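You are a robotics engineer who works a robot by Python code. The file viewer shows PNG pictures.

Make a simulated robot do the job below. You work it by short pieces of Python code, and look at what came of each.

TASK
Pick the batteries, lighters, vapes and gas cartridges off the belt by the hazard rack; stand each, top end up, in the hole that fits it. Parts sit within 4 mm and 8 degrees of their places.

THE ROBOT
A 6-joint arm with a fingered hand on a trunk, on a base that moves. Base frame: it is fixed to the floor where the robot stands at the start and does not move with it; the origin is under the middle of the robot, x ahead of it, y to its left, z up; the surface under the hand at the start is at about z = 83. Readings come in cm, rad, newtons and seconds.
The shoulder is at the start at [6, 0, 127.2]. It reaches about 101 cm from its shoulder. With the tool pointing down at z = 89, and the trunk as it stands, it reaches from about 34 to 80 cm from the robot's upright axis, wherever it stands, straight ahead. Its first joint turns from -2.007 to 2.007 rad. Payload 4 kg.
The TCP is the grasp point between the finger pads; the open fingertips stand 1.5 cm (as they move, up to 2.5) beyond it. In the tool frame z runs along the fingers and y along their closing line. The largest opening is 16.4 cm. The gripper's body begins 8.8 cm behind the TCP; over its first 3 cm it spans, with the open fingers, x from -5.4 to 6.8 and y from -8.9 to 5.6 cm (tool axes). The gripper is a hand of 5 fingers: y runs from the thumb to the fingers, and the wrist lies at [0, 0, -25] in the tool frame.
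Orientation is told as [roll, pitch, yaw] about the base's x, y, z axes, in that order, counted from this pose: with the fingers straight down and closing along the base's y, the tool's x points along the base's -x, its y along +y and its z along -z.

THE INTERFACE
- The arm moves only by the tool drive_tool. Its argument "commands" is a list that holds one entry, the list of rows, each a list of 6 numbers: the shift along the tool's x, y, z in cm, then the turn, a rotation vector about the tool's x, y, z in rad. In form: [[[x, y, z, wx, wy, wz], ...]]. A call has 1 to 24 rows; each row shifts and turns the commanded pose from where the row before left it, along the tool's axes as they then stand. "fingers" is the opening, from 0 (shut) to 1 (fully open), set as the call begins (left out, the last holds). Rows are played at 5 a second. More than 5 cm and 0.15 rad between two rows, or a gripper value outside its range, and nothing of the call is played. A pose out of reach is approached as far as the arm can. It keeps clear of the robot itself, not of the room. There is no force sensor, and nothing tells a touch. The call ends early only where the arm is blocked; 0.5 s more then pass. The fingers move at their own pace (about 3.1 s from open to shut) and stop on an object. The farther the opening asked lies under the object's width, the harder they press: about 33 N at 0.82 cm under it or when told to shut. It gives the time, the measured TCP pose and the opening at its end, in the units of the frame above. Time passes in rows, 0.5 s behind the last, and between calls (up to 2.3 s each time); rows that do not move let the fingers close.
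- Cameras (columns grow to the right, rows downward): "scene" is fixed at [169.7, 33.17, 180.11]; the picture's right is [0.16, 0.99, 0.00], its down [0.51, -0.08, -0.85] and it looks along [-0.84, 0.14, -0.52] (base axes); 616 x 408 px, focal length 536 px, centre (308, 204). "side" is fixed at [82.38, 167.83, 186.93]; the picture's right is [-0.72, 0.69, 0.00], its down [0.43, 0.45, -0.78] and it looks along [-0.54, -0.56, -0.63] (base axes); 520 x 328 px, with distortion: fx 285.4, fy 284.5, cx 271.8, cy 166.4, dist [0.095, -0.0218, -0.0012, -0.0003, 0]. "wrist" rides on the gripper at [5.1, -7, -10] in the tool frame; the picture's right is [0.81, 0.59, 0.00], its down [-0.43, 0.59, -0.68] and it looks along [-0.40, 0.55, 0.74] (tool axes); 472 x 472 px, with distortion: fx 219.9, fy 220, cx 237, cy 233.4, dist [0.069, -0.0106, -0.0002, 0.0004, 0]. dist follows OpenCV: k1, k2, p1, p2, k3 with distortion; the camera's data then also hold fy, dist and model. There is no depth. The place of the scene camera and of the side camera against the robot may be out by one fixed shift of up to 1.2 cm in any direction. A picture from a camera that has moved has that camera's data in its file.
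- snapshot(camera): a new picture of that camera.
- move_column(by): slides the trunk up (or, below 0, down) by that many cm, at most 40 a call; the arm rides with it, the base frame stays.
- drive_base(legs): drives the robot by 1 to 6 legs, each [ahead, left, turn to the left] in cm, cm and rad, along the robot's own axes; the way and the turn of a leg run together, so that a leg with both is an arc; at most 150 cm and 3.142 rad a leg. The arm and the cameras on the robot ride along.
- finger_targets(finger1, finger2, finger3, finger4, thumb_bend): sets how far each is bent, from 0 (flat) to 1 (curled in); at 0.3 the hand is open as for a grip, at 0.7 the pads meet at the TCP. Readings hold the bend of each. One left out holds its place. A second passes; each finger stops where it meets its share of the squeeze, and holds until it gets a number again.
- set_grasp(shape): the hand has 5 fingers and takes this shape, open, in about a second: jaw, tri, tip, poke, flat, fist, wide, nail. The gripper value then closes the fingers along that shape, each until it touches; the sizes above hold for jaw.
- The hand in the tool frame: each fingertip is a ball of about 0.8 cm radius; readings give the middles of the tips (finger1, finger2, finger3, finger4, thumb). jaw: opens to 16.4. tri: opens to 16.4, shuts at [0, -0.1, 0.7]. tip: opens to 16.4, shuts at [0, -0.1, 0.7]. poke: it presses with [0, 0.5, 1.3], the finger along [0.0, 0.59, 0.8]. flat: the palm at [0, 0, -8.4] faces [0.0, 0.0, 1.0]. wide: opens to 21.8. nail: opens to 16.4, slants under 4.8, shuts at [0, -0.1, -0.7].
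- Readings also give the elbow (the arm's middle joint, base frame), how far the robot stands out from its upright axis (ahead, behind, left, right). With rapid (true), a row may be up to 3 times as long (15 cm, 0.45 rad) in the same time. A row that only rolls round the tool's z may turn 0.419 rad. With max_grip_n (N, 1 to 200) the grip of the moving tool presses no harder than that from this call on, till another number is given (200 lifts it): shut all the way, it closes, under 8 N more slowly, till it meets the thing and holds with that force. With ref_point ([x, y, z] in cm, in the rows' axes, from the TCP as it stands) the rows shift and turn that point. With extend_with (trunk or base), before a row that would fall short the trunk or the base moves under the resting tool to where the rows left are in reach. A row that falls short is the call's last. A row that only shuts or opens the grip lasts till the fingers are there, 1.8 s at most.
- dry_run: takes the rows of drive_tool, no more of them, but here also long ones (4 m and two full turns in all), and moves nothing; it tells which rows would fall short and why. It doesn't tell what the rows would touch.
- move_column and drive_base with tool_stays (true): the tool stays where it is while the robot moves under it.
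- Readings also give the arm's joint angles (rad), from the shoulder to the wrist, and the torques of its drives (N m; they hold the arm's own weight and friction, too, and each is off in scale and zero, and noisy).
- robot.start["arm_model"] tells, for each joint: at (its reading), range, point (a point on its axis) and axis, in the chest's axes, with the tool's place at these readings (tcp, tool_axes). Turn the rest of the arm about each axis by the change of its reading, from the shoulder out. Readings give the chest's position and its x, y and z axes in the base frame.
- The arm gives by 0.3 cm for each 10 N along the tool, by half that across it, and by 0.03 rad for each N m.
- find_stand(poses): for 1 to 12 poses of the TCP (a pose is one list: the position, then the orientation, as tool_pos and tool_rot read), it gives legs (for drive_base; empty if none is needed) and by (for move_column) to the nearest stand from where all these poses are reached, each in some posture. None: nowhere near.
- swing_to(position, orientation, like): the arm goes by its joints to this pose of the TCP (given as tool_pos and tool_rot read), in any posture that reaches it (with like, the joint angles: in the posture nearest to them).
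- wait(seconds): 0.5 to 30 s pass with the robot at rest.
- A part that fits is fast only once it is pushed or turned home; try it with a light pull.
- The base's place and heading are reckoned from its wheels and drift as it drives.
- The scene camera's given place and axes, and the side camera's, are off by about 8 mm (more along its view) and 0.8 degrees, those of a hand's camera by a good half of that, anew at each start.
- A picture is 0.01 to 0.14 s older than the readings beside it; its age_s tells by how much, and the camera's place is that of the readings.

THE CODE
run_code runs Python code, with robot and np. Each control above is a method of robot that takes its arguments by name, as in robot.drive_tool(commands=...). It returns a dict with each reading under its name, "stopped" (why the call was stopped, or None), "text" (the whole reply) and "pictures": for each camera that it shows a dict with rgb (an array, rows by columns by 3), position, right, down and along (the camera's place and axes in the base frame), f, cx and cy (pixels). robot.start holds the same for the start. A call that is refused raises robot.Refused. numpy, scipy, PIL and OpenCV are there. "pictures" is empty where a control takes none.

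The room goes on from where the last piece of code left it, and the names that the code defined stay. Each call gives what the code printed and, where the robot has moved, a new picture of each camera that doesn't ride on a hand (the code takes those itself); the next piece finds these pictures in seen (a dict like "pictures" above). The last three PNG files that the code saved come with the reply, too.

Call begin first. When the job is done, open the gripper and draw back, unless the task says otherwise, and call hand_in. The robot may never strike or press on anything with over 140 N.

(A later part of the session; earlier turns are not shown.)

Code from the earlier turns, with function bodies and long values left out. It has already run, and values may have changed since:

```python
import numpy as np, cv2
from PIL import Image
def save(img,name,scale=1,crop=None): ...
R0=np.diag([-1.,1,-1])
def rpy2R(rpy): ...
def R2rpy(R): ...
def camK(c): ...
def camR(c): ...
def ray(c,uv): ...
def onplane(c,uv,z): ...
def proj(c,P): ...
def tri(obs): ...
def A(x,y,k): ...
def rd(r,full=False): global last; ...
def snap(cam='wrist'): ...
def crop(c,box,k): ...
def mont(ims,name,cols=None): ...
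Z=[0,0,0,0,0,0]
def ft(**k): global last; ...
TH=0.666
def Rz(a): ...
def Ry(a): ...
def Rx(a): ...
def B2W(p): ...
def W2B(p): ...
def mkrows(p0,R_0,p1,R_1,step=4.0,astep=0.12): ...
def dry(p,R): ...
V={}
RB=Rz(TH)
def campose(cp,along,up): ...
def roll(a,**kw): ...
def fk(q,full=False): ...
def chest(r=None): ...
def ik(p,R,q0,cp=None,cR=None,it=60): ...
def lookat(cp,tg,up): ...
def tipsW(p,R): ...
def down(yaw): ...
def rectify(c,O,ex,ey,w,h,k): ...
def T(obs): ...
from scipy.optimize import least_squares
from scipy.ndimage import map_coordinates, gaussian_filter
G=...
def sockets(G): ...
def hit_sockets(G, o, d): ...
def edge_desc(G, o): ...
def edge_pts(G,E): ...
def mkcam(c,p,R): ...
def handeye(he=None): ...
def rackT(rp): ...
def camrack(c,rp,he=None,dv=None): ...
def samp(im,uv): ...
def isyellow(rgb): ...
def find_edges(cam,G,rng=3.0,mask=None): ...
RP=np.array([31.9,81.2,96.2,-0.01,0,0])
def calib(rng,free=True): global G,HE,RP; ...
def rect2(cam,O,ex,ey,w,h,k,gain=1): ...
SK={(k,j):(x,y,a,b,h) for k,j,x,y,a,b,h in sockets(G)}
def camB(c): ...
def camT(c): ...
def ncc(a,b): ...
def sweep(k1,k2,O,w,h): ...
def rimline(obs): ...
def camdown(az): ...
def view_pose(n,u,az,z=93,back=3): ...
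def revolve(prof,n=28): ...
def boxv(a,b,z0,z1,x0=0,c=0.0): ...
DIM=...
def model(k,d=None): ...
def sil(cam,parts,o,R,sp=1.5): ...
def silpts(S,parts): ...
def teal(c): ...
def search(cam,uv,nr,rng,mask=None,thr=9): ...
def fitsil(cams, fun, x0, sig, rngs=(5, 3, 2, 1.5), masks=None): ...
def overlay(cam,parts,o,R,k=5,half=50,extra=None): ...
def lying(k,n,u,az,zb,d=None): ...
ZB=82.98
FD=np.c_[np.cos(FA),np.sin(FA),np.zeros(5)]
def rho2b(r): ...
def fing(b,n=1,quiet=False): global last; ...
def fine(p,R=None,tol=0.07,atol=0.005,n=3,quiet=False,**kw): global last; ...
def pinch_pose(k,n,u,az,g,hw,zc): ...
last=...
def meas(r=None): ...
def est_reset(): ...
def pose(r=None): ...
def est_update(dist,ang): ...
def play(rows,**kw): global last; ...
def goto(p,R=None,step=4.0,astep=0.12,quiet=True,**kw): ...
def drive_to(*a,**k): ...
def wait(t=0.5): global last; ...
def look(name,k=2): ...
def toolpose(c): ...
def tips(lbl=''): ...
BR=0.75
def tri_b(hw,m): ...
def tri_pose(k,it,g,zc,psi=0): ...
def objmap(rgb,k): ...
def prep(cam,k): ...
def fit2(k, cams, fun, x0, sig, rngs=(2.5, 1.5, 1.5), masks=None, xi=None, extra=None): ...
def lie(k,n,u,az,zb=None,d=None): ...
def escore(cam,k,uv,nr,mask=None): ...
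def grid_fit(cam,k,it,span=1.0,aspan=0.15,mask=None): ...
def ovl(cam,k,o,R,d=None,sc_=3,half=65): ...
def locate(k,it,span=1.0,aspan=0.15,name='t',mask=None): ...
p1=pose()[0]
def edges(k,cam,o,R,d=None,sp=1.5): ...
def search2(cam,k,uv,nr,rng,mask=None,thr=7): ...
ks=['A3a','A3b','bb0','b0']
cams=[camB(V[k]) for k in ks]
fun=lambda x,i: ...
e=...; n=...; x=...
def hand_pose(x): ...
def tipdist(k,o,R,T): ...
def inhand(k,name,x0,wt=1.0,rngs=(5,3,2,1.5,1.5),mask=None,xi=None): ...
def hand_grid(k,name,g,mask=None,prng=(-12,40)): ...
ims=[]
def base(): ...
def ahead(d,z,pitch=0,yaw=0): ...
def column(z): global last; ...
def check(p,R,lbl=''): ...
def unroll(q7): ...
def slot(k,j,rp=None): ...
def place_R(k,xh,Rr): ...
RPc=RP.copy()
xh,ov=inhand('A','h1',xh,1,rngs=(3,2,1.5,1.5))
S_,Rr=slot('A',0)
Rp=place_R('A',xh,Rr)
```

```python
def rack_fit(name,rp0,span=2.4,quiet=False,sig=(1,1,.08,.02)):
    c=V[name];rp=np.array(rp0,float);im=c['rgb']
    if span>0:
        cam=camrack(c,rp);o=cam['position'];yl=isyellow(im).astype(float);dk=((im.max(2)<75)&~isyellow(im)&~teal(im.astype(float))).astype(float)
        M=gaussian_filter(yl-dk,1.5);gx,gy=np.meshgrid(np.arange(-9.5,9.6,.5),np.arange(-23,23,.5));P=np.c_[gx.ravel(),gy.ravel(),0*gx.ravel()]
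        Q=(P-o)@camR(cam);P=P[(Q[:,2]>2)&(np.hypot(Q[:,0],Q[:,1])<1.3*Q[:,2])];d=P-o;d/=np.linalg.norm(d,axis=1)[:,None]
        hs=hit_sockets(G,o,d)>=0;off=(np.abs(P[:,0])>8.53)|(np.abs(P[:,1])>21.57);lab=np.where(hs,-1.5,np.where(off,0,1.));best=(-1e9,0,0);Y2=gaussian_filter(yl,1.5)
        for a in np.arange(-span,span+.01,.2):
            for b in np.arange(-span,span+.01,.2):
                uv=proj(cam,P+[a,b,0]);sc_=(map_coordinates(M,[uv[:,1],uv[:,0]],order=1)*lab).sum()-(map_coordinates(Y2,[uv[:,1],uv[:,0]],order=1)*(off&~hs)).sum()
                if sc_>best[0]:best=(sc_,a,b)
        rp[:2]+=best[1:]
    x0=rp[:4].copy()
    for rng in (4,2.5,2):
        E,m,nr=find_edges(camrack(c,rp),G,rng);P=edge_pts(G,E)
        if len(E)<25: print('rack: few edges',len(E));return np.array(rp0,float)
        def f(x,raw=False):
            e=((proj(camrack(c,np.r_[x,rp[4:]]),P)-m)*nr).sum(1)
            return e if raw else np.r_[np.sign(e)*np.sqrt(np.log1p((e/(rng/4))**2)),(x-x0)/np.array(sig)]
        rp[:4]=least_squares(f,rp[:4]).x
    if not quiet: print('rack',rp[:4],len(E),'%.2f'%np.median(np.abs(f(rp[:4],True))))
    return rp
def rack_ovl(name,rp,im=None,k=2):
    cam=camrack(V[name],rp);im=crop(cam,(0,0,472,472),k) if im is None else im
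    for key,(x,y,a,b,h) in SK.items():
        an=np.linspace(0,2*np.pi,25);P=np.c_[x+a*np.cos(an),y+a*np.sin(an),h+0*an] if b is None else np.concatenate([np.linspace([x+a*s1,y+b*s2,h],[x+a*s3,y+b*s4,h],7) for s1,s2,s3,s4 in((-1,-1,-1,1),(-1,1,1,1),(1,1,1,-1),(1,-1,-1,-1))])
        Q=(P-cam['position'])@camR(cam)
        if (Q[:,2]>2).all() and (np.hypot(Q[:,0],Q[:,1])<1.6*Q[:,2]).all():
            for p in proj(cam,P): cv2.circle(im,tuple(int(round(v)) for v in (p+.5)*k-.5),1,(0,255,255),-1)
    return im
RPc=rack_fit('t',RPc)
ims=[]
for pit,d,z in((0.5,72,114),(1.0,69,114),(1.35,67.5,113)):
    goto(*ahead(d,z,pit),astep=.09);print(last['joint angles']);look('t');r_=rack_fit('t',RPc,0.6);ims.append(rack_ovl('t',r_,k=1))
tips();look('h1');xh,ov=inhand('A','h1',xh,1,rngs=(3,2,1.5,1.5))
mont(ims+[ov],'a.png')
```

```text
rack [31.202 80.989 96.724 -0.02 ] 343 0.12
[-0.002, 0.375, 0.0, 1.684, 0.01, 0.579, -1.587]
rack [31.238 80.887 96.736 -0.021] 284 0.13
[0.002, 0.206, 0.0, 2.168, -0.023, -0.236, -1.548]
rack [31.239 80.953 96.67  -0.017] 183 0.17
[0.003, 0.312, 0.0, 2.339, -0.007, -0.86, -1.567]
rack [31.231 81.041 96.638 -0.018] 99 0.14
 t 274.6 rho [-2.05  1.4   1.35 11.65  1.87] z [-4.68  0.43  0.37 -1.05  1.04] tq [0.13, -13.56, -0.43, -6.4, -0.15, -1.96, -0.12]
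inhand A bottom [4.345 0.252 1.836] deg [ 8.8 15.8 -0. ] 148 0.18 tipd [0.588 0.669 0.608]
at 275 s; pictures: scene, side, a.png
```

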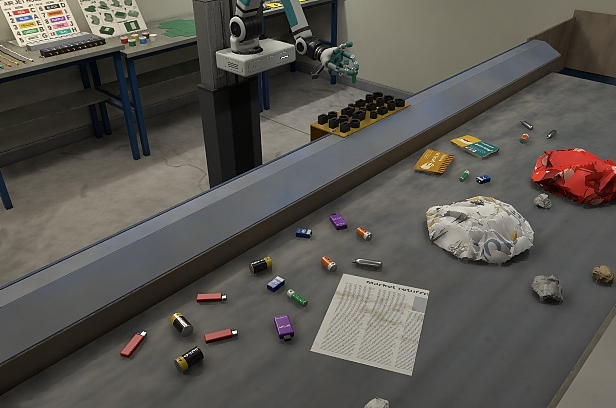

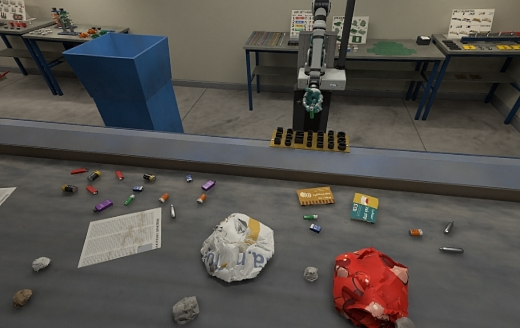

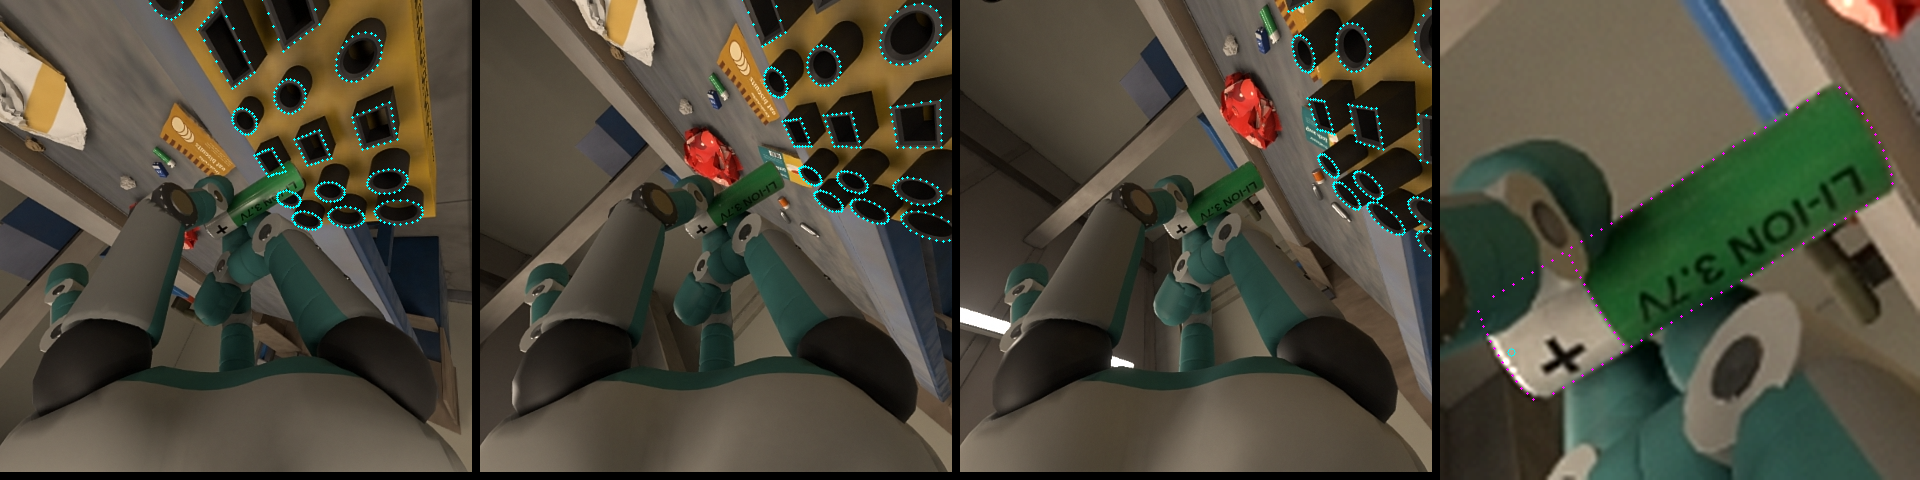

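```python
def above(k,j,xh,dz,step=2.0,**kw):
    S_,Rr=slot(k,j);Rp=place_R(k,xh,Rr);goto(S_+[0,0,dz]-Rp@xh[:3],Rp,step=step,astep=.08,**kw)
def relerr(k,j,xh,name):
    S_,Rr=slot(k,j);c=V[name];o,Ri=hand_pose(xh);e=Rr.T@(c['tp']+c['tR']@o-S_);ax=Rr.T@c['tR']@Ri[:,2]
    print('bottom vs mouth',e.round(2),'lean deg',np.degrees(ax[:2]).round(1));return e
def upright(im,name):
    c=V[name];cam=camB(c);up=camR(cam).T@[0,0,1.];a=np.degrees(np.arctan2(up[0],-up[1]))
    return np.array(Image.fromarray(im).rotate(a,Image.BICUBIC))
def virt(name,tg,half=5.5,size=440,gain=1.5,pts=None):
    # upright virtual view aimed at world point tg
    cam=camB(V[name]);tg=W2B(tg);a=tg-cam['position'];a/=np.linalg.norm(a);r=np.cross(a,[0,0,1.]);r/=np.linalg.norm(r);d=np.cross(a,r)
    im=rect2(cam,tg-half*r-half*d,r,d,2*half,2*half,size/(2*half),gain)
    if pts is not None:
        Q=W2B(pts)-cam['position'];Q=Q*(np.linalg.norm(tg-cam['position'])/(Q@a))[:,None]
        for x,y in zip(Q@r,Q@d): cv2.circle(im,(int(round((x+half)*size/2/half)),int(round((y+half)*size/2/half))),1,(0,255,255),-1)
    return im
def mouth(k,j):
    S_,Rr=slot(k,j);x,y,a,b,h=SK[(k,j)];an=np.linspace(0,2*np.pi,25);a-=.4
    P=np.c_[a*np.cos(an),a*np.sin(an),0*an] if b is None else np.concatenate([np.linspace([a*s1,(b-.4)*s2,0],[a*s3,(b-.4)*s4,0],7) for s1,s2,s3,s4 in((-1,-1,-1,1),(-1,1,1,1),(1,1,1,-1),(1,-1,-1,-1))])
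    return S_+P@Rr.T
xh=np.array([4.39,.19,1.74,np.radians(7),np.radians(13),0]);xh0=xh.copy()
RPc[:4]=[31.23,80.97,96.69,-0.019]
above('A',0,xh,4);above('A',0,xh,1.5);look('t');r_=rack_fit('t',RPc,0);x1,ov=inhand('A','t',xh,1,rngs=(2,1.5,1.5));a=rack_ovl('t',r_,k=1)
RPc=r_;relerr('A',0,x1,'t')
above('A',0,xh,0.4);look('t');r_=rack_fit('t',RPc,0);x1,ov=inhand('A','t',xh,1,rngs=(2,1.5,1.5));relerr('A',0,x1,'t');print(last['joint angles'])
mont([a,ov,virt('t',slot('A',0)[0]+[0,0,1.5],pts=mouth('A',0))],'a.png')
```

```text
rack [31.242 81.036 96.702 -0.017] 68 0.12
inhand A bottom [4.385 0.228 1.766] deg [ 8.6 15.2  0. ] 147 0.19 tipd [0.596 0.684 0.602]
bottom vs mouth [-0.02 -0.06  1.44] lean deg [-2.2 -1.6]
rack [31.238 81.025 96.644 -0.015] 61 0.11
inhand A bottom [4.362 0.248 1.805] deg [ 8.8 15.5  0. ] 148 0.23 tipd [0.59  0.676 0.605]
bottom vs mouth [0.06 0.06 0.45] lean deg [-2.5 -1.7]
[-0.019, 0.562, 0.0, 2.316, 0.038, -1.082, -1.702]
at 277 s; pictures: scene, side, a.png
```

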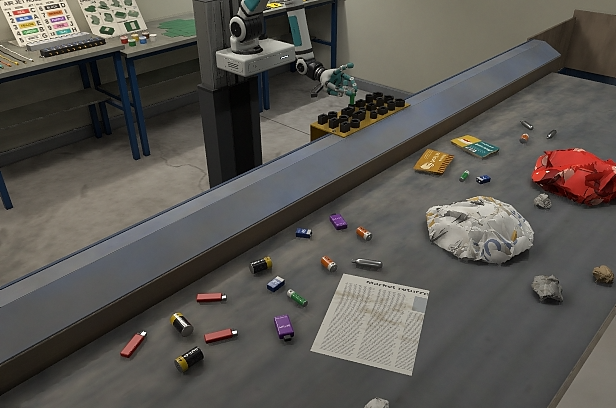

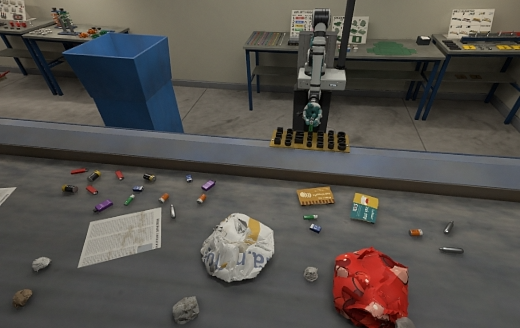

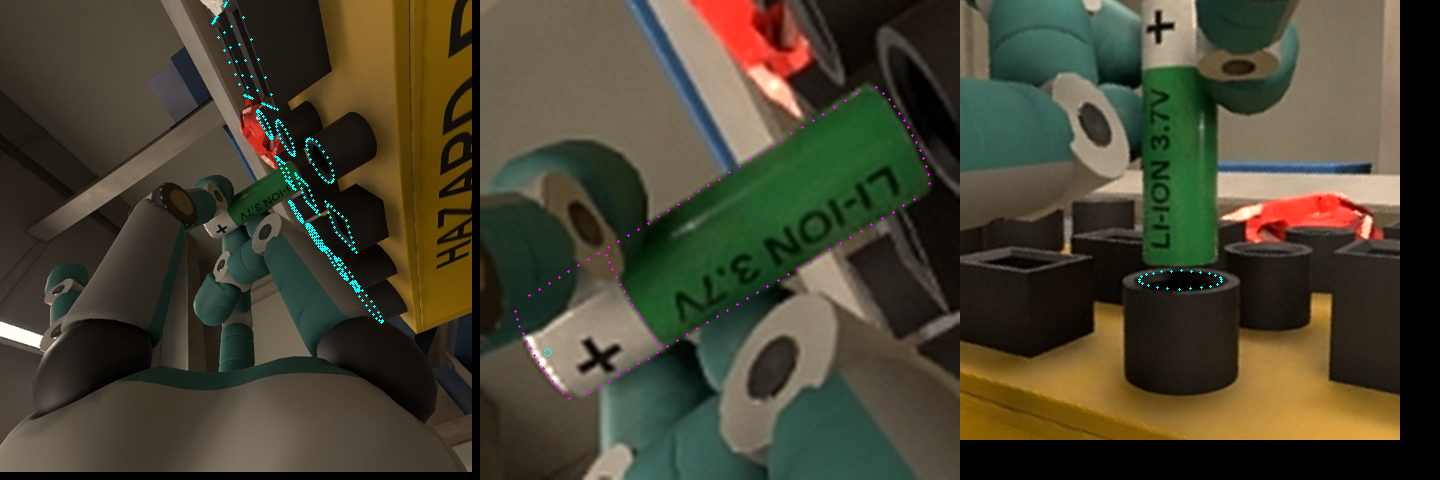

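```python
xh=(xh+x1)/2;RPc=r_;ims=[]
for dz in (0,-.4,-.9,-1.5,-2.1):
    above('A',0,xh,dz,step=.3);tips(dz);look('t');ims.append(virt('t',slot('A',0)[0]+[0,0,1.5],size=330))
    if abs(last['joint torques'][5]+1.96)>1.0: break
mont(ims,'a.png')
```

```text
0 t 278.5 rho [-2.05  1.4   1.35 11.65  1.87] z [-4.68  0.43  0.37 -1.05  1.04] tq [0.17, -16.38, -0.33, -4.67, -0.16, -2.12, -0.13]
-0.4 t 279.2 rho [-2.05  1.4   1.35 11.65  1.87] z [-4.68  0.43  0.37 -1.05  1.04] tq [-0.3, -16.19, -0.48, -4.78, -0.1, -2.21, -0.17]
-0.9 t 280.0 rho [-2.05  1.4   1.35 11.65  1.87] z [-4.68  0.43  0.37 -1.05  1.04] tq [-0.12, -16.02, -0.42, -4.89, -0.08, -2.1, -0.14]
-1.5 t 280.6 rho [-2.05  1.4   1.35 11.65  1.87] z [-4.68  0.43  0.37 -1.05  1.04] tq [0.32, -16.83, -0.19, -4.45, -0.21, -2.24, -0.11]
-2.1 t 281.5 rho [-2.05  1.4   1.35 11.65  1.87] z [-4.68  0.43  0.37 -1.05  1.04] tq [0.44, -16.83, -0.35, -4.74, -0.28, -2.23, -0.11]
at 282 s; pictures: scene, side, a.png
```

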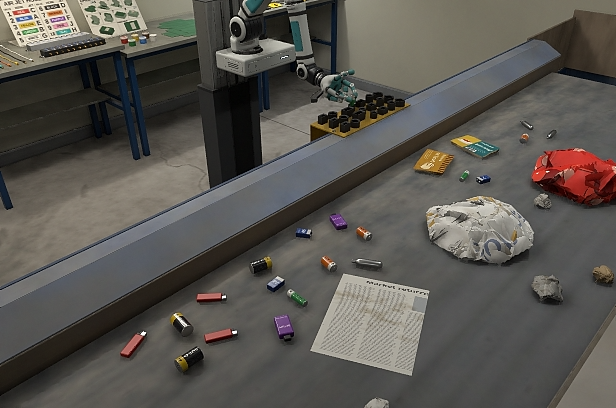

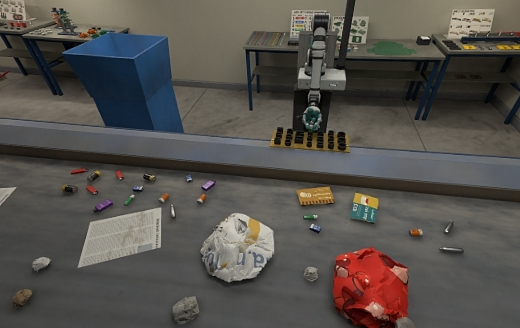

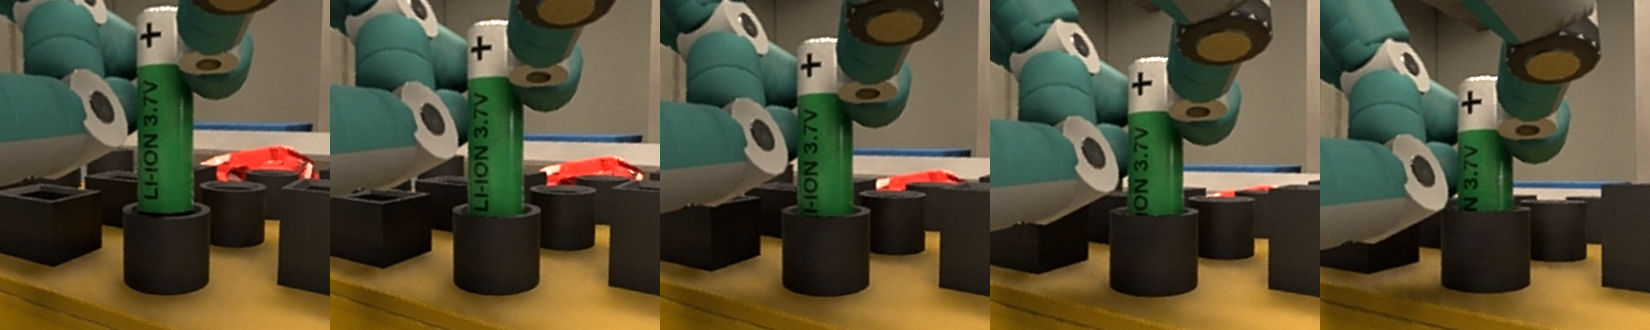

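```python
b=tri_b(.91,.45)
fing(b);fing(b);look('t');a=virt('t',slot('A',0)[0]+[0,0,1.5],size=330)
T_=np.array(last['fingertips']);print((T_*FD).sum(1))
mont([a],'a.png')
```

```text
fing t 282.7 None rho [-2.05  2.62  2.65 11.65  2.31] z [-4.68  0.57  0.64 -1.05  0.62] [1.0, 0.61, 0.61, 0.06, 0.62]
fing t 283.5 None rho [-2.05  2.62  2.65 11.65  2.31] z [-4.68  0.57  0.64 -1.05  0.62] [1.0, 0.61, 0.61, 0.06, 0.62]
[-2.052  2.625  2.654 11.65   2.31 ]
at 284 s; pictures: scene, side, a.png
```

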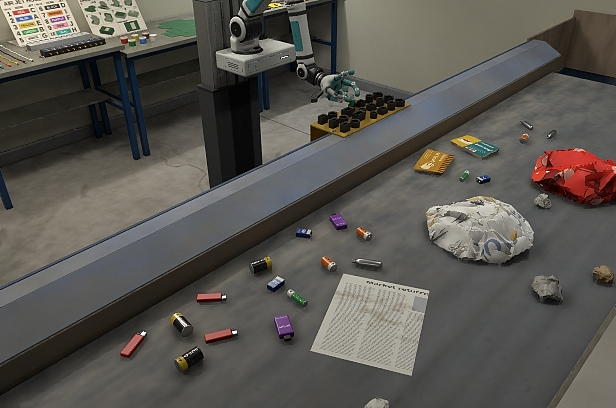

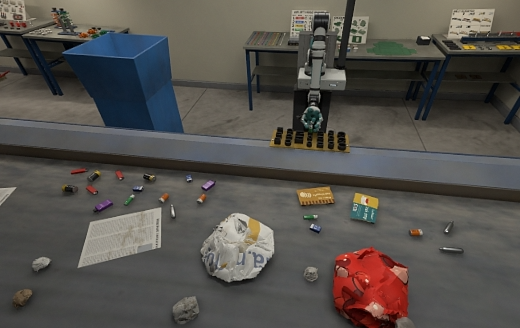

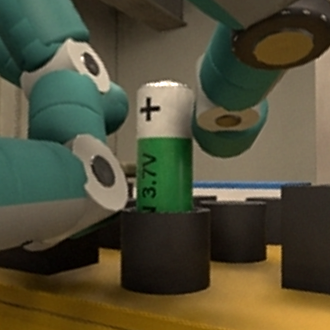

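```python
goto(pose()[0]+B2W([-2.5,0,0.8]),step=1.5);goto(pose()[0]+B2W([0,0,8]))
goto(*ahead(67,114,1.2));goto(*ahead(69,115,0.8));goto(*ahead(71,115,0.35))
last=robot.set_grasp(shape='tri');wait(1.0)
drive_to(-26,81.3,TH);goto(*ahead(55,113));column(127)
play([Z]*10,fingers=(1.82+1.3)/16.4,max_grip_n=10);tips()
look('t');RPc=rack_fit('t',RPc)
def vert(k,j,z,yaw=0,off=(0,0),step=3,**kw):
    S_,Rr=slot(k,j);p=S_+Rr@[off[0],off[1],z-SK[(k,j)][4]+0.7];R=Rz(TH+RPc[3]+yaw)@R0;goto(p,R,step=step,**kw)
for j in (0,2): 
    S_,Rr=slot('A',j);check(S_+[0,0,3],down(0));check(S_+[0,0,7],down(0))
vert('A',0,9);look('t');RPc=rack_fit('t',RPc,0)
def standing(k,j,name,dz=0):
    x,y,a,b,h=SK[(k,j)];return camrack(V[name],RPc),np.array([x,y,dz]),Rz(np.pi/2)
cam,o,R=standing('A',0,'t')
mont([rack_ovl('t',RPc,k=1),ovl(cam,'A',o,R)],'a.png')
```

```text
drive t 292.9 None base B [-25.624  81.383] head 0.657 tool B [ 45.236  81.281 114.97 ]
column 126.8 None
 t 300.6 rho [11.83  2.38  2.41 11.9   2.27] z [-1.11  0.57  0.73 -1.11  0.67] tq [0.29, -15.2, -0.53, -7.24, -0.19, 0.07, -0.09]
rack [31.303 80.942 96.647 -0.019] 360 0.13
ik  [-0.01  0.43  0.    2.07 -0.    0.64 -1.57] err 0.0000 margin 0.49
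ik  [-0.01  0.35  0.    2.06 -0.    0.73 -1.57] err 0.0000 margin 0.50
ik  [-0.    0.67  0.    1.67 -0.    0.81 -1.58] err 0.0000 margin 0.61
ik  [-0.    0.6   0.    1.66 -0.    0.88 -1.58] err 0.0000 margin 0.53
rack [31.41  80.989 96.753 -0.021] 213 0.14
at 302 s; pictures: scene, side, a.png
```

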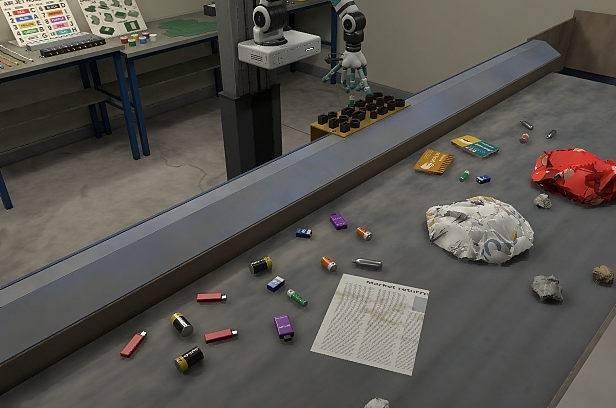

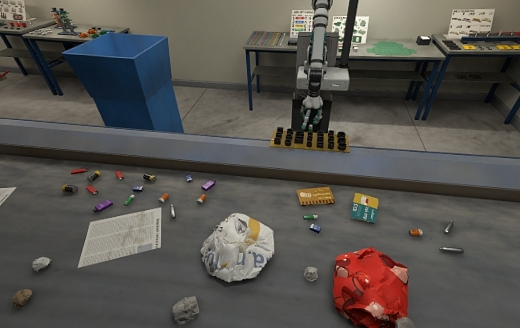

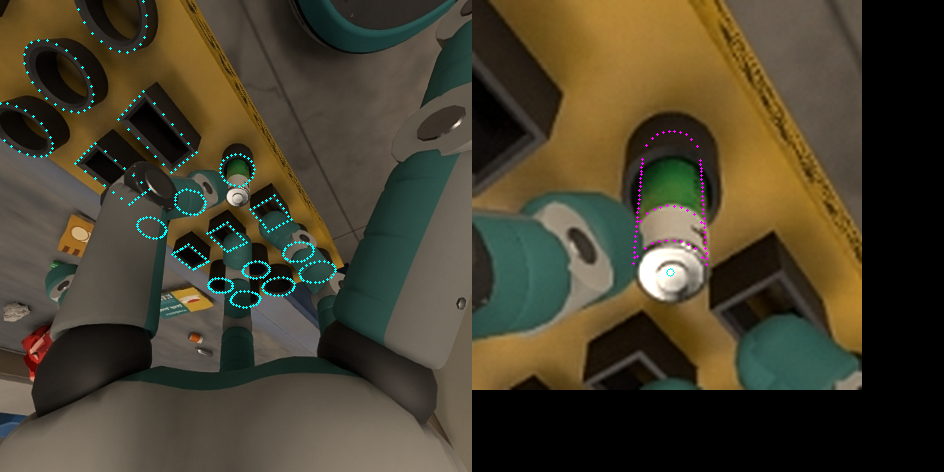

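```python
vert('A',0,5.1,step=1.5);ims=[look('t0')[280:600,320:640]]
play([Z]*6,fingers=(1.82-.45)/16.4,max_grip_n=12);tips();ims.append(look('t1')[280:600,320:640])
vert('A',0,5.6,step=.3);tips();vert('A',0,8.2,step=.8);tips();ims.append(look('t2')[280:600,320:640])
def vpose(x): return np.array(x[:3]),Rx(x[3])@Ry(x[4])@np.array([[0,-1,0],[-1,0,0],[0,0,-1.]])@Rz(x[5])
def inhand_v(k,name,x0,rngs=(3,2,1.5,1.5),sig=(.3,.3,.15,.06,.06,.001),mask=None):
    cam=camT(V[name]);x,n,e=fit2(k,[cam],lambda x,i:vpose(x)+(DIM[k],),x0,sig,rngs=rngs,masks=None if mask is None else [mask])
    o,R=vpose(x);print('vhand bottom',x[:3],'top',o+R[:,2]*DIM[k]['L'],'deg',np.degrees(x[3:]).round(1),n,'%.2f'%e);return x,ovl(cam,k,o,R,sc_=4,half=50)
xv,ov=inhand_v('A','t2',[0,0,5.8,0,0,0])
mont(ims+[ov],'a.png')
```

```text
t 304.5 rho [ 9.64  1.68  1.51 10.47  1.35] z [ 0.38  0.62  0.64 -0.02  0.59] tq [0.16, -15.7, -0.38, -6.04, -0.15, 0.14, -0.1]
 t 305.4 rho [ 9.35  1.68  1.51 10.47  1.35] z [ 0.42  0.62  0.64 -0.02  0.59] tq [-0.41, -15.86, -0.5, -6.04, -0.11, 0.12, -0.06]
 t 306.7 rho [ 9.35  1.56  1.51 10.47  1.35] z [ 0.42  0.59  0.64 -0.02  0.59] tq [-0.01, -14.56, -0.46, -6.63, -0.16, 0.13, -0.11]
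vhand bottom [ 0.076 -0.031  5.657] top [ 0.194 -0.043 -0.694] deg [-0.1 -1.1  0. ] 87 0.42
at 307 s; pictures: scene, side, a.png
```

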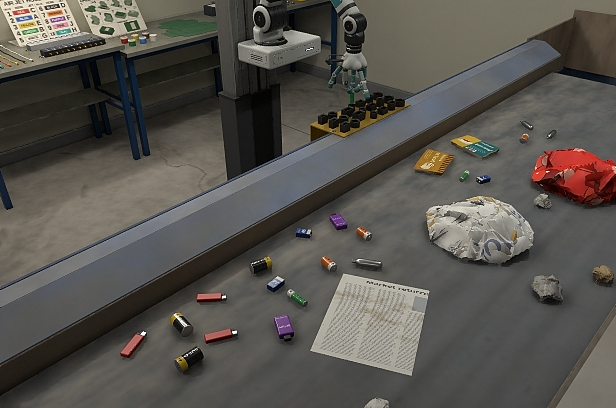

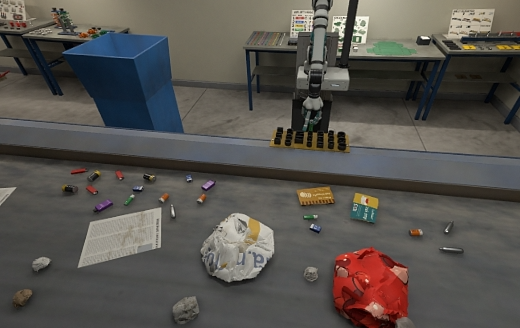

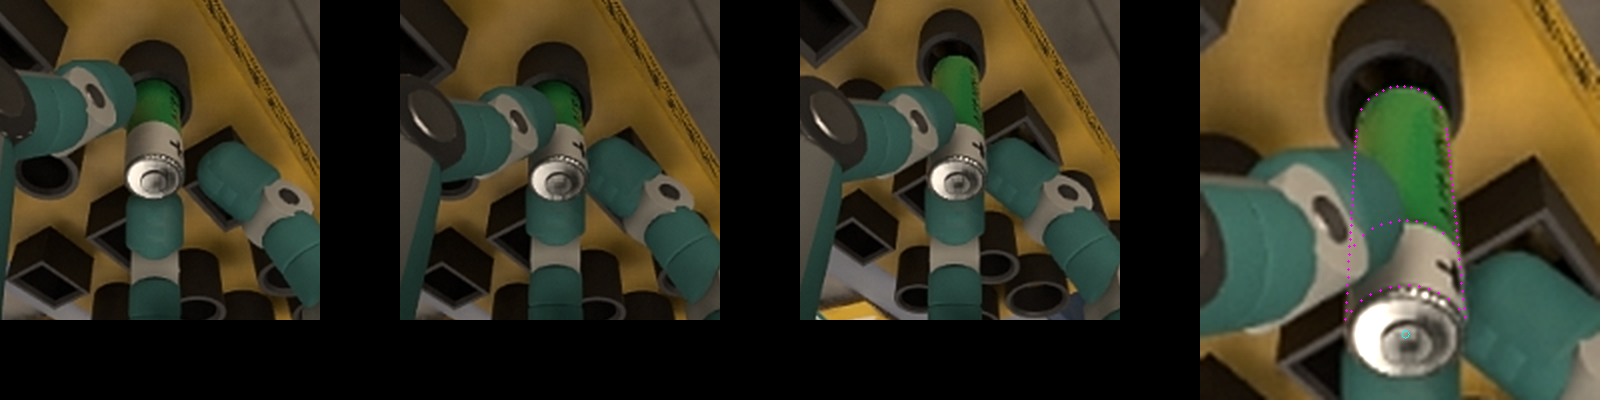

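```python
vert('A',0,8.6);vert('A',2,8.6);vert('A',2,7.9,step=.5);look('t');RPc=rack_fit('t',RPc,0);ims=[virt('t',slot('A',2)[0]+[0,0,1],size=330,pts=mouth('A',2))]
for z in (7.3,6.8,6.0,5.2):
    vert('A',2,z,step=.35);tips(z)
look('t');ims.append(virt('t',slot('A',2)[0]+[0,0,1],size=330))
play([Z]*6,fingers=(1.82+1.0)/16.4);tips()
vert('A',2,12,step=2);look('t');cam,o,R=standing('A',2,'t');ims.append(ovl(cam,'A',o,R,half=55))
mont(ims,'a.png')
```

```text
rack [31.355 80.983 96.713 -0.019] 177 0.17
7.3 t 310.3 rho [ 9.35  1.56  1.51 10.47  1.4 ] z [ 0.42  0.59  0.64 -0.02  0.57] tq [0.52, -19.43, -0.29, -7.24, -0.18, 0.01, -0.15]
6.8 t 311.2 rho [ 9.35  1.56  1.51 10.47  1.4 ] z [ 0.42  0.59  0.64 -0.02  0.57] tq [0.05, -20.12, -0.41, -6.91, -0.18, 0.11, -0.09]
6.0 t 312.3 rho [ 9.35  1.56  1.51 10.47  1.4 ] z [ 0.42  0.59  0.64 -0.02  0.57] tq [0.26, -20.23, -0.27, -6.79, -0.18, 0.06, -0.1]
5.2 t 313.4 rho [ 9.35  1.56  1.51 10.47  1.4 ] z [ 0.42  0.59  0.64 -0.02  0.57] tq [-0.61, -19.8, -0.47, -7.02, -0.12, 0.07, -0.07]
 t 315.5 rho [11.88  2.18  2.22 11.51  2.15] z [-1.04  0.54  0.73 -0.74  0.62] tq [0.14, -19.84, -0.36, -6.76, -0.19, 0.07, -0.1]
at 317 s; pictures: scene, side, a.png
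```

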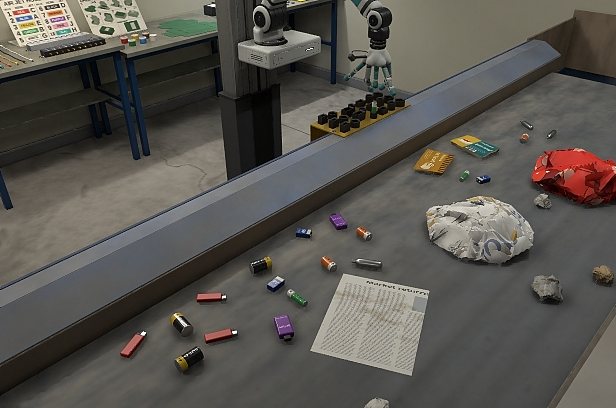

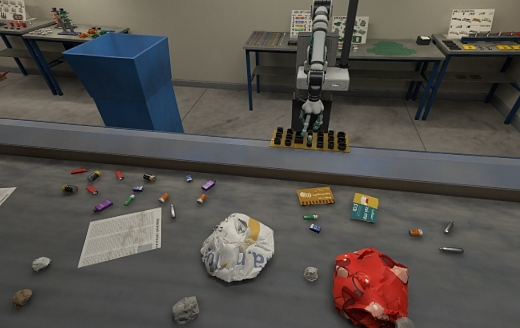

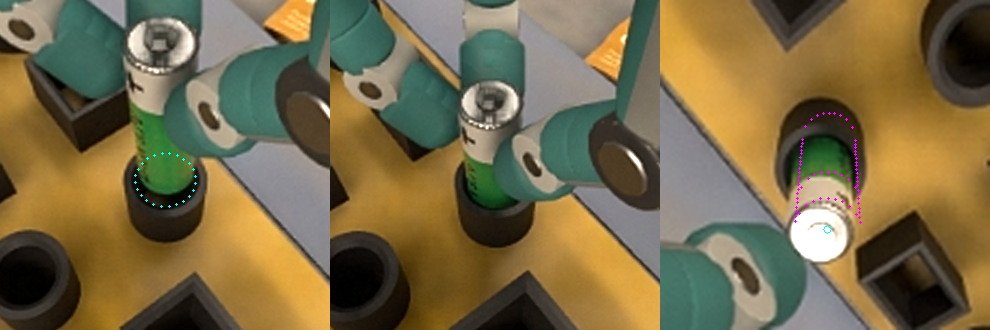

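```python
DONE={('A',2)}
goto(*ahead(60,116));unroll(-0.63)
drive_to(-26,20);drive_to(-6,20,TH)
fing([0,0,0,0,0],3)
for i,(n,u) in enumerate([(60,25),(60,-2),(58,-22)]):
    goto(B2W([n,u,114]),camdown(0));wait(.5);look('m%d'%i)
def mosaic(names,O,w,h,k,z=84):
    out=None
    gx,gy=np.meshgrid(np.arange(int(w*k))/k,np.arange(int(h*k))/k);P=np.c_[O[0]-gy.ravel(),O[1]-gx.ravel(),np.full(gx.size,z)];best=np.full(gx.shape,1e9);out=np.zeros(gx.shape+(3,),np.uint8)
    for nm in names:
        cam=camB(V[nm]);im=rect2(cam,[O[0],O[1],z],[0,-1,0],[-1,0,0],w,h,k,1.3);uv=proj(cam,P).reshape(gx.shape+(2,));d=np.abs(uv[...,0]-237)+1e3*((uv[...,1]<0)|(uv[...,1]>360));m=d<best;out[m]=im[m];best[m]=d[m]
    for u in range(int(np.ceil((O[1]-w)/10))*10,int(O[1]),10): cv2.putText(out,str(u),(int((O[1]-u)*k),12),0,.45,(0,255,255));cv2.line(out,(int((O[1]-u)*k),0),(int((O[1]-u)*k),20),(0,255,255))
    for n in range(int(np.ceil((O[0]-h)/10))*10,int(O[0]),10): cv2.putText(out,str(n),(0,int((O[0]-n)*k)),0,.45,(0,255,255));cv2.line(out,(0,int((O[0]-n)*k)),(25,int((O[0]-n)*k)),(0,255,255))
    return out
mont([mosaic(['m0','m1','m2'],(95,50),100,45,15)],'a.png')
```

```text
drive t 322.7 None base B [-25.793  21.056] head 0.649 tool B [ 34.386  19.693 116.03 ]
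drive t 325.0 None base B [-5.937 19.685] head 0.662 tool B [ 54.458  19.31  116.17 ]
fing t 328.9 None rho [11.71 10.72 10.74 11.77 11.83] z [-1.14 -0.29 -0.2  -1.16 -1.31] [0.0, 0.16, 0.16, 0.0, 0.0]
at 336 s; pictures: scene, side, a.png
```

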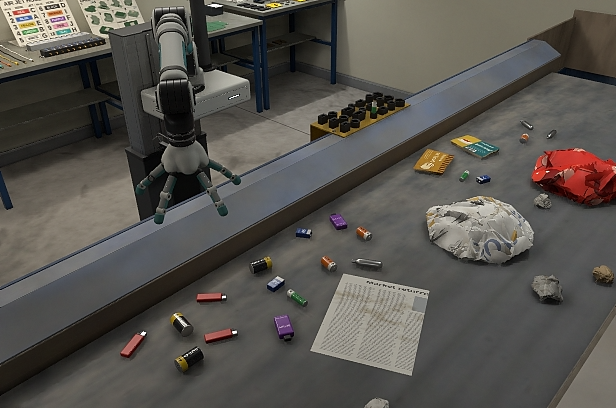

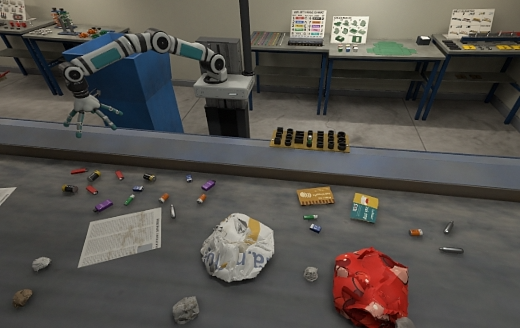

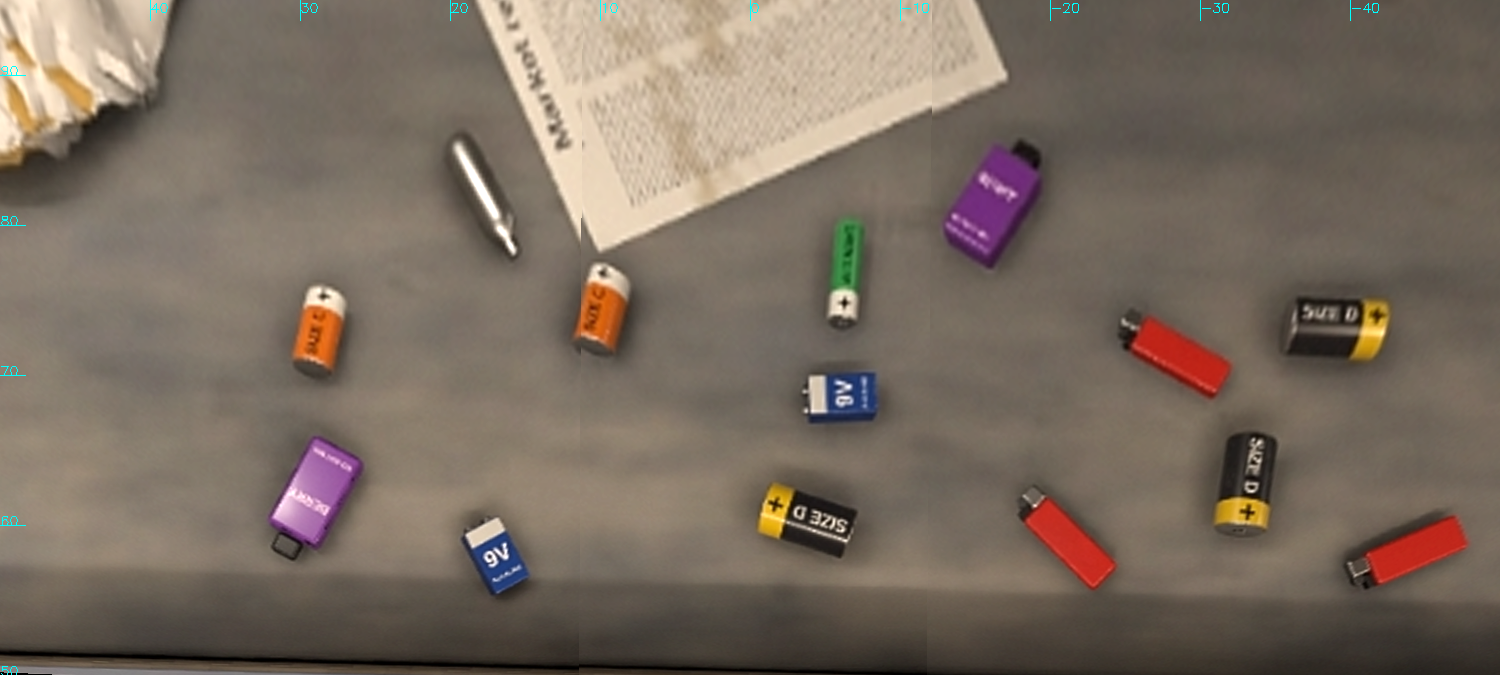

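```python
rad=np.radians
IT={'N2':[57.9,17.1,rad(20)],'N1':[68.5,-6.1,rad(90)],'C2':[73.2,28.7,rad(-7)],'C1':[74.6,9.8,rad(-10)],'V2':[62.2,28.9,rad(151)],'V1':[81.3,-16.2,rad(-32)],'G1':[82,17.7,rad(-154)],
'A1':[76.9,-6.4,rad(177)],'D3':[60.3,-3.8,rad(74)],'D1':[62.9,-33.1,rad(173)],'D2':[73.1,-39.1,rad(-91)],'L2':[58.7,-21.3,rad(41)],'L3':[71.2,-28.7,rad(60)],'L1':[58.5,-44.3,rad(113)],
'C3':[80,128.6,rad(100)],'G2':[74.5,143.5,rad(147)],'G3':[86.5,140.5,rad(-88)],'A2':[76.7,84,rad(102)],'N3':[83.3,86.3,rad(-110)]}
HT={'A':6.55,'C':5.05,'D':6.2,'G':8.9,'N':4.9,'V':8.4,'L':8.1}
def hand_spheres(rhos):
    S=[];lab=[]
    for i,rt in enumerate(rhos):
        if rt<0: ch=[(4.3,-8.7),(3.3,-4.2),(0,-3.7),(-2.05,-4.7)]
        elif rt>10.5: ch=[(4.3,-8.7),(7.5,-5.6),(10.6,-2.5),(11.9,-1.1)]
        else: ch=[(4.3,-8.7),(5.4+.25*(rt-1.85),-4.4-.12*(rt-1.85)),(rt+1.15-.2*(rt-1.85),-.85),(rt,.7)]
        for (a,b),rr in zip(zip(ch[:-1],ch[1:]),(1.15,.95,.82)):
            for t in np.linspace(0,1,7): r_,z_=np.array(a)*(1-t)+np.array(b)*t;S.append(np.r_[FD[i]*r_+[0,0,z_],rr]);lab.append('f%d'%(i+1))
    for an in np.arange(0,6.28,.3):
        for z in(-9.6,-12):S.append([4.1*np.cos(an),4.1*np.sin(an),z,1.4]);lab.append('palm')
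    S.append([5.2,-7.1,-10.8,2.2]);lab.append('cam')
    return np.array(S),lab
def sdbox(Q,h): 
    d=np.abs(Q)-h;return np.linalg.norm(np.maximum(d,0),axis=1)+np.minimum(d.max(1),0)
def sdcyl(Q,r,h):
    d=np.c_[np.hypot(Q[:,0],Q[:,1])-r,np.abs(Q[:,2])-h];return np.linalg.norm(np.maximum(d,0),axis=1)+np.minimum(d.max(1),0)
def sditem(k,Q):
    d=DIM[k];Q=Q-[0,0,HT[k]/2];return sdcyl(Q,d['r'],HT[k]/2) if k in 'ACDG' else sdbox(Q,np.array([d['a'],d['r'],HT[k]/2]))
def clearance(p,R,rhos,skip=(),show=3,lim=1.0):
    S,lab=hand_spheres(rhos);Pw=p+S[:,:3]@R.T;P=W2B(Pw);o,Rr=rackT(RPc);Q=(Pw-o)@Rr;out={}
    sl=(P[:,0]-51.3)*.54+(P[:,2]-90)*.842;e=np.c_[P[:,0]-51.3,sl,P[:,2]-96.9,33-P[:,0]];out['rim']=np.where((e[:,0]>0)&(P[:,2]>90),np.maximum(np.hypot(e[:,0],P[:,2]-90)*(sl>0)*((P[:,0]-51.3)*.842-(P[:,2]-90)*.54>0),e.max(1)),e.max(1))
    out['plate']=sdbox(Q-[0,0,-3.5],np.array([8.6,21.6,3.5]))
    for nm,it in IT.items():
        if nm not in skip: o_,R_,d=lie(nm[0],*it);out[nm]=sditem(nm[0],(P-o_)@R_)
    for key,(x,y,a,b,h) in SK.items():
        q=Q-[x,y,h/2];out['s%s%d'%key]=sdcyl(q,a,h/2) if b is None else sdbox(q,np.array([a,b,h/2]))
        if key in DONE and key not in skip: out['i%s%d'%key]=sditem(key[0],(Q-[x,y,0])@Rz(np.pi/2))
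    res=sorted([((v-S[:,3]).min(),k,lab[(v-S[:,3]).argmin()]) for k,v in out.items()])
    if show: print('clear',[('%.2f'%a,b,c) for a,b,c in res[:show] if a<lim])
    return res[0][0]
ims=[]
for nm,(n,u,az,z) in {'w0':(66,18,-90,94),'w1':(66,17,-170,94),'w2':(68,26,180,93),'w3':(70,26,10,92)}.items():
    pass
seq={'w0':(66,27,-100,93),'w1':(67,20,-175,93),'w2':(67,22,-250,94),'w3':(68,27,0,93),'w4':(70,16,0,92)}
q=last['joint angles'];goto(B2W([66,20,106]));print(last['joint angles'])
for nm in ['w3','w4','w0','w1']:
    n,u,az,z=seq[nm];p,R=B2W([n,u,z]),camdown(az)
    if clearance(p,R,[12]*5,show=0)>1.5 and check(p,R,nm): goto(p,R);wait(.5);ims.append(look(nm,1))
mont(ims,'a.png')
```

```text
[-0.01, 0.824, 0.0, 1.276, 0.002, 1.04, -0.623]
ik w3 [-0.11  1.11  0.    1.1  -0.    0.93 -0.52] err 0.0000 margin 0.48
ik w4 [ 0.05  1.19  0.    0.98 -0.    0.98 -0.68] err 0.0000 margin 0.44
ik w0 [-0.12  1.05  0.    1.21 -0.    0.88  1.23] err 0.0000 margin 0.54
ik w1 [-0.01  1.07  0.    1.18 -0.    0.89  2.43] err 0.0000 margin 0.52
at 350 s; pictures: scene, side, a.png
```

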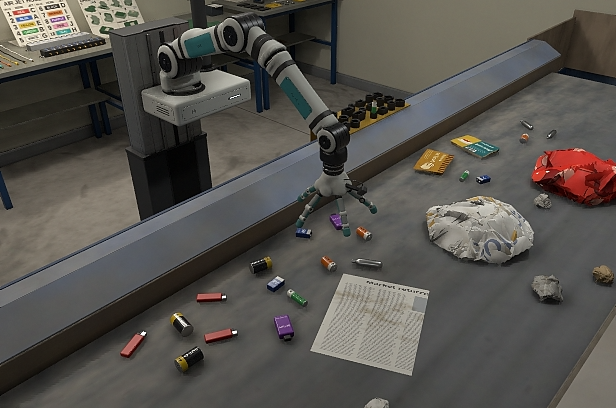

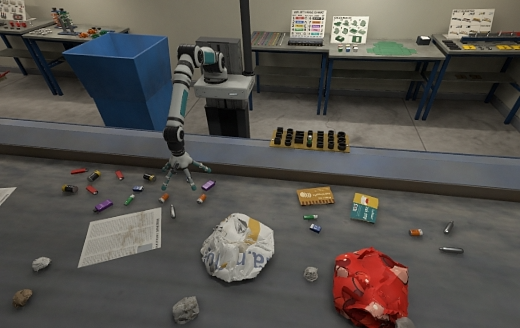

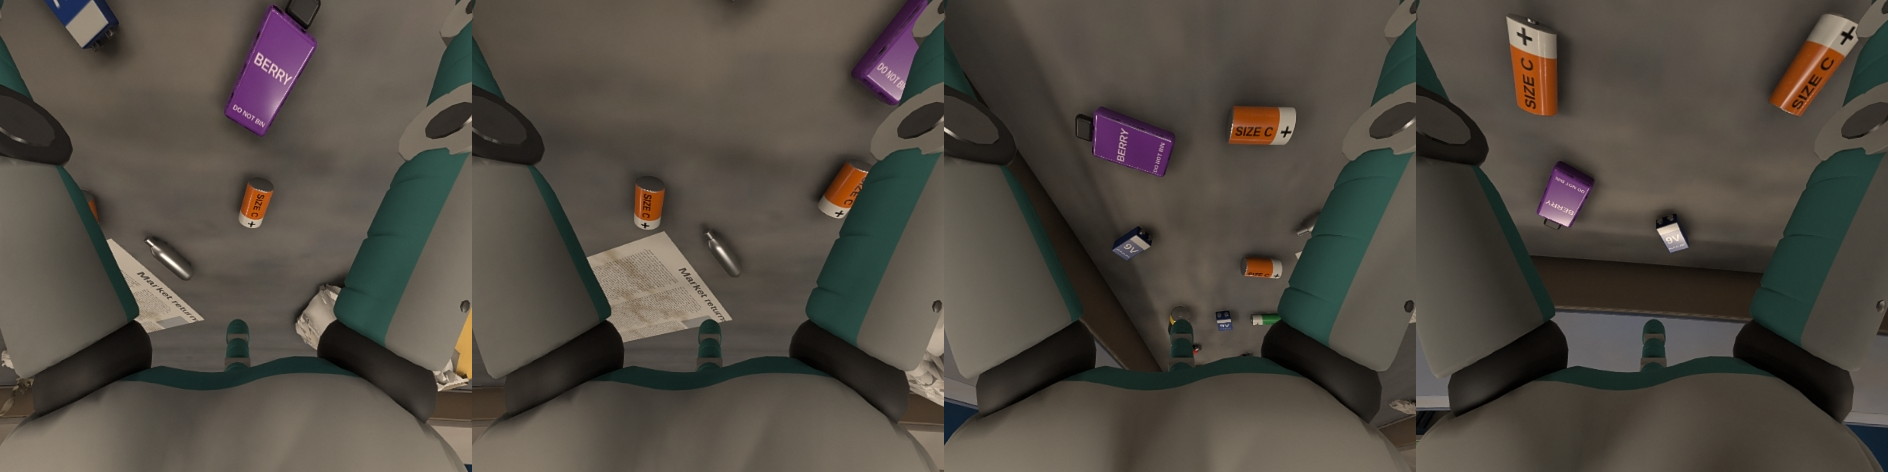

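```python
def sizefit(nm,views,keys,span=.8,sig=.3):
    k=nm[0];cams=[camB(V[v]) for v in views];it=grid_fit(cams[0],k,IT[nm],span,.15);nk=len(keys)
    def fun(x,i):
        d=dict(DIM[k]);d.update(zip(keys,x[3:3+nk]));o=x[3+nk+3*i:6+nk+3*i];return lie(k,x[0]+o[0],x[1]+o[1],x[2],ZB+o[2],d)
    x,n,e=fit2(k,cams,fun,list(it)+[DIM[k][q] for q in keys]+[0]*3*len(views),[1,1,.2]+[sig]*nk+[.07]*3*len(views),rngs=(4,3,2,1.5,1.5))
    print(nm,x[:3],dict(zip(keys,x[3:3+nk].round(3))),n,'%.2f'%e);DIM[k].update(zip(keys,x[3:3+nk]));IT[nm]=list(x[:3])
    return [ovl(c,k,*fun(x,i),sc_=2.5,half=60) for i,c in enumerate(cams)]
DIM['V']['c']=.3;DIM['L']['c']=.2;DIM['N']['c']=.1
ims=sizefit('C2',['w0','w3','w1','m0'],['r','L','zb'])[:2]+sizefit('V2',['w0','w3','w1','m0'],['a','r','L','c'])[:3]
ims+=sizefit('G2',['G2a','bb0','b0'],['r','L','s0','s1','rn'])[:1]
mont(ims,'a.png')
def tri_b(hw,m,y0=0): return [None,rho2b((hw+BR+m+y0)/.809),rho2b((hw+BR+m+y0)/.809),None,rho2b(hw+BR+m-y0)]
def tri_r(hw,m,y0=0,r4=5.5): return [-2,(hw+BR+m+y0)/.809,(hw+BR+m+y0)/.809,r4,hw+BR+m-y0]
def tri_pose(k,it,g,zc,y0=0,roll=0):
    n,u,az=it;ez=np.array([np.cos(az),np.sin(az),0]);P=np.array([n,u,zc])+ez*(g-DIM[k]['L']/2)
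    R=down(az)@Rx(roll);return B2W(P)-R@np.array([0,y0,.7]),R
def rhos(): return (np.array(last['fingertips'])*FD).sum(1)
def reach_b(b,tol=.3,n=7):
    for i in range(n):
        fing(b,quiet=True);r=rhos();ok=True
        for j,v in enumerate(b):
            if v is None: continue
            if v>.95: ok&=last['fingertips'][j][2]<-4.3
            elif v<.1: ok&=r[j]>11
            else: ok&=abs(r[j]-(0.85+(0.7-v)*20.3))<tol
        if ok: break
    if not ok: print('fingers not there',r.round(2))
def preshape(hw,m,y0,r4=5.5):
    if last['fingertips'][0][2]>-4.3: reach_b([None,.47,.47,rho2b(r4),.47],tol=1.0);reach_b([1.0,None,None,None,None])
    b=tri_b(hw,m,y0);b[3]=rho2b(r4);reach_b(b)
goto(B2W([64,18,102]));unroll(-1.57-IT['N2'][2]);preshape(1.3,.6,-.6);tips()
p,R=tri_pose('N',IT['N2'],2.9,ZB+.9,-.6);clearance(p,R,tri_r(1.3,.6,-.6),['N2'],lim=3);check(p,R)
```

```text
code32:7: RuntimeWarning: divide by zero encountered in divide
  if k=='C': return np.maximum(cl(((r-g)/s_-.08)/.08)*cl(((r-g)/(r-b+1)-.42)/.1),white)
C2 [72.593 28.739 -0.218] {'r': np.float64(1.324), 'L': np.float64(4.717), 'zb': np.float64(3.491)} 474 0.14
Traceback (most recent call last):
  File "code32", line 57, in fit2
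    x=least_squares(f,x,max_nfev=12).x
      ~~~~~~~~~~~~~^^^^^^^^^^^^^^^^^
  File "code32", line 54, in f
    o,R,d=fun(x,i);pf,nr,m,ok,w=D[i];e=((proj(cam,o+pf(d)@R.T)-m)*nr).sum(1)[ok]
                                                    ~~^^^
  File "code35", line 7, in <lambda>
    parts=model(k,d);S=sil(cam,parts,o,R,sp);return (lambda dd: silpts(S,model(k,dd))),np.c_[S[:,3:5]]
                                                                ~~~~~~^^^^^^^^^^^^^^^
  File "code24", line 31, in silpts
    P=np.concatenate(parts);return P[S[:,0].astype(int)]*(1-S[:,2:3])+P[S[:,1].astype(int)]*S[:,2:3]
                                   ~^^^^^^^^^^^^^^^^^^^^
IndexError: index 8 is out of bounds for axis 0 with size 8
at 350 s; pictures: none, as the robot has not moved
```

```python
import warnings;warnings.filterwarnings('ignore')
def boxv(a,b,z0,z1,x0=0,c=0.0):
    pts=[(sx*(a-c*(1-np.cos(t))),sy*(b-c*(1-np.sin(t)))) for sx in(-1,1) for sy in(-1,1) for t in (0,np.pi/4,np.pi/2)]
    return np.array([(x+x0,y,z) for x,y in pts for z in(z0,z1)])
DIM['V']['c']=.2
ims=sizefit('V2',['w0','w3','w1','m0'],['a','r','L'])[:3]
ims+=sizefit('G2',['G2a','bb0','b0'],['r','L','s0','s1','rn'])[:2]
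mont(ims,'a.png')
def tri_b(hw,m,y0=0): return [None,rho2b((hw+BR+m+y0)/.809),rho2b((hw+BR+m+y0)/.809),None,rho2b(hw+BR+m-y0)]
def tri_r(hw,m,y0=0,r4=5.5): return [-2,(hw+BR+m+y0)/.809,(hw+BR+m+y0)/.809,r4,hw+BR+m-y0]
def tri_pose(k,it,g,zc,y0=0,roll=0):
    n,u,az=it;ez=np.array([np.cos(az),np.sin(az),0]);P=np.array([n,u,zc])+ez*(g-DIM[k]['L']/2)
    R=down(az)@Rx(roll);return B2W(P)-R@np.array([0,y0,.7]),R
def rhos(): return (np.array(last['fingertips'])*FD).sum(1)
def reach_b(b,tol=.3,n=7):
    for i in range(n):
        fing(b,quiet=True);r=rhos();ok=True
        for j,v in enumerate(b):
            if v is None: continue
            if v>.95: ok&=last['fingertips'][j][2]<-4.3
            elif v<.1: ok&=r[j]>11
            else: ok&=abs(r[j]-(0.85+(0.7-v)*20.3))<tol
        if ok: break
    if not ok: print('fingers not there',r.round(2))
def preshape(hw,m,y0,r4=5.5):
    if last['fingertips'][0][2]>-4.3: reach_b([None,.47,.47,rho2b(r4),.47],tol=1.0);reach_b([1.0,None,None,None,None])
    b=tri_b(hw,m,y0);b[3]=rho2b(r4);reach_b(b)
goto(B2W([64,18,102]));unroll(-1.57-IT['N2'][2]);preshape(1.3,.6,-.6);tips()
p,R=tri_pose('N',IT['N2'],2.9,ZB+.9,-.6);clearance(p,R,tri_r(1.3,.6,-.6),['N2'],lim=3);check(p,R)
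```

```text
V2 [62.129 28.972  2.638] {'a': np.float64(1.856), 'r': np.float64(0.89), 'L': np.float64(6.496)} 500 0.17
G2 [ 74.194 143.47    2.507] {'r': np.float64(0.952), 'L': np.float64(8.446), 's0': np.float64(6.239), 's1': np.float64(7.681), 'rn': np.float64(0.599)} 217 0.27
 t 373.0 rho [-2.16  2.56  2.75  5.6   3.23] z [-4.72  0.66  0.69  0.67  0.52] tq [0.19, -22.4, -0.37, -7.3, -0.17, 0.02, -0.09]
clear [('1.24', 'rim', 'f2')]
ik  [ 0.02  1.04  0.    1.51 -0.    0.59 -1.95] err 0.0000 margin 0.83
at 373 s; pictures: scene, side, a.png
```

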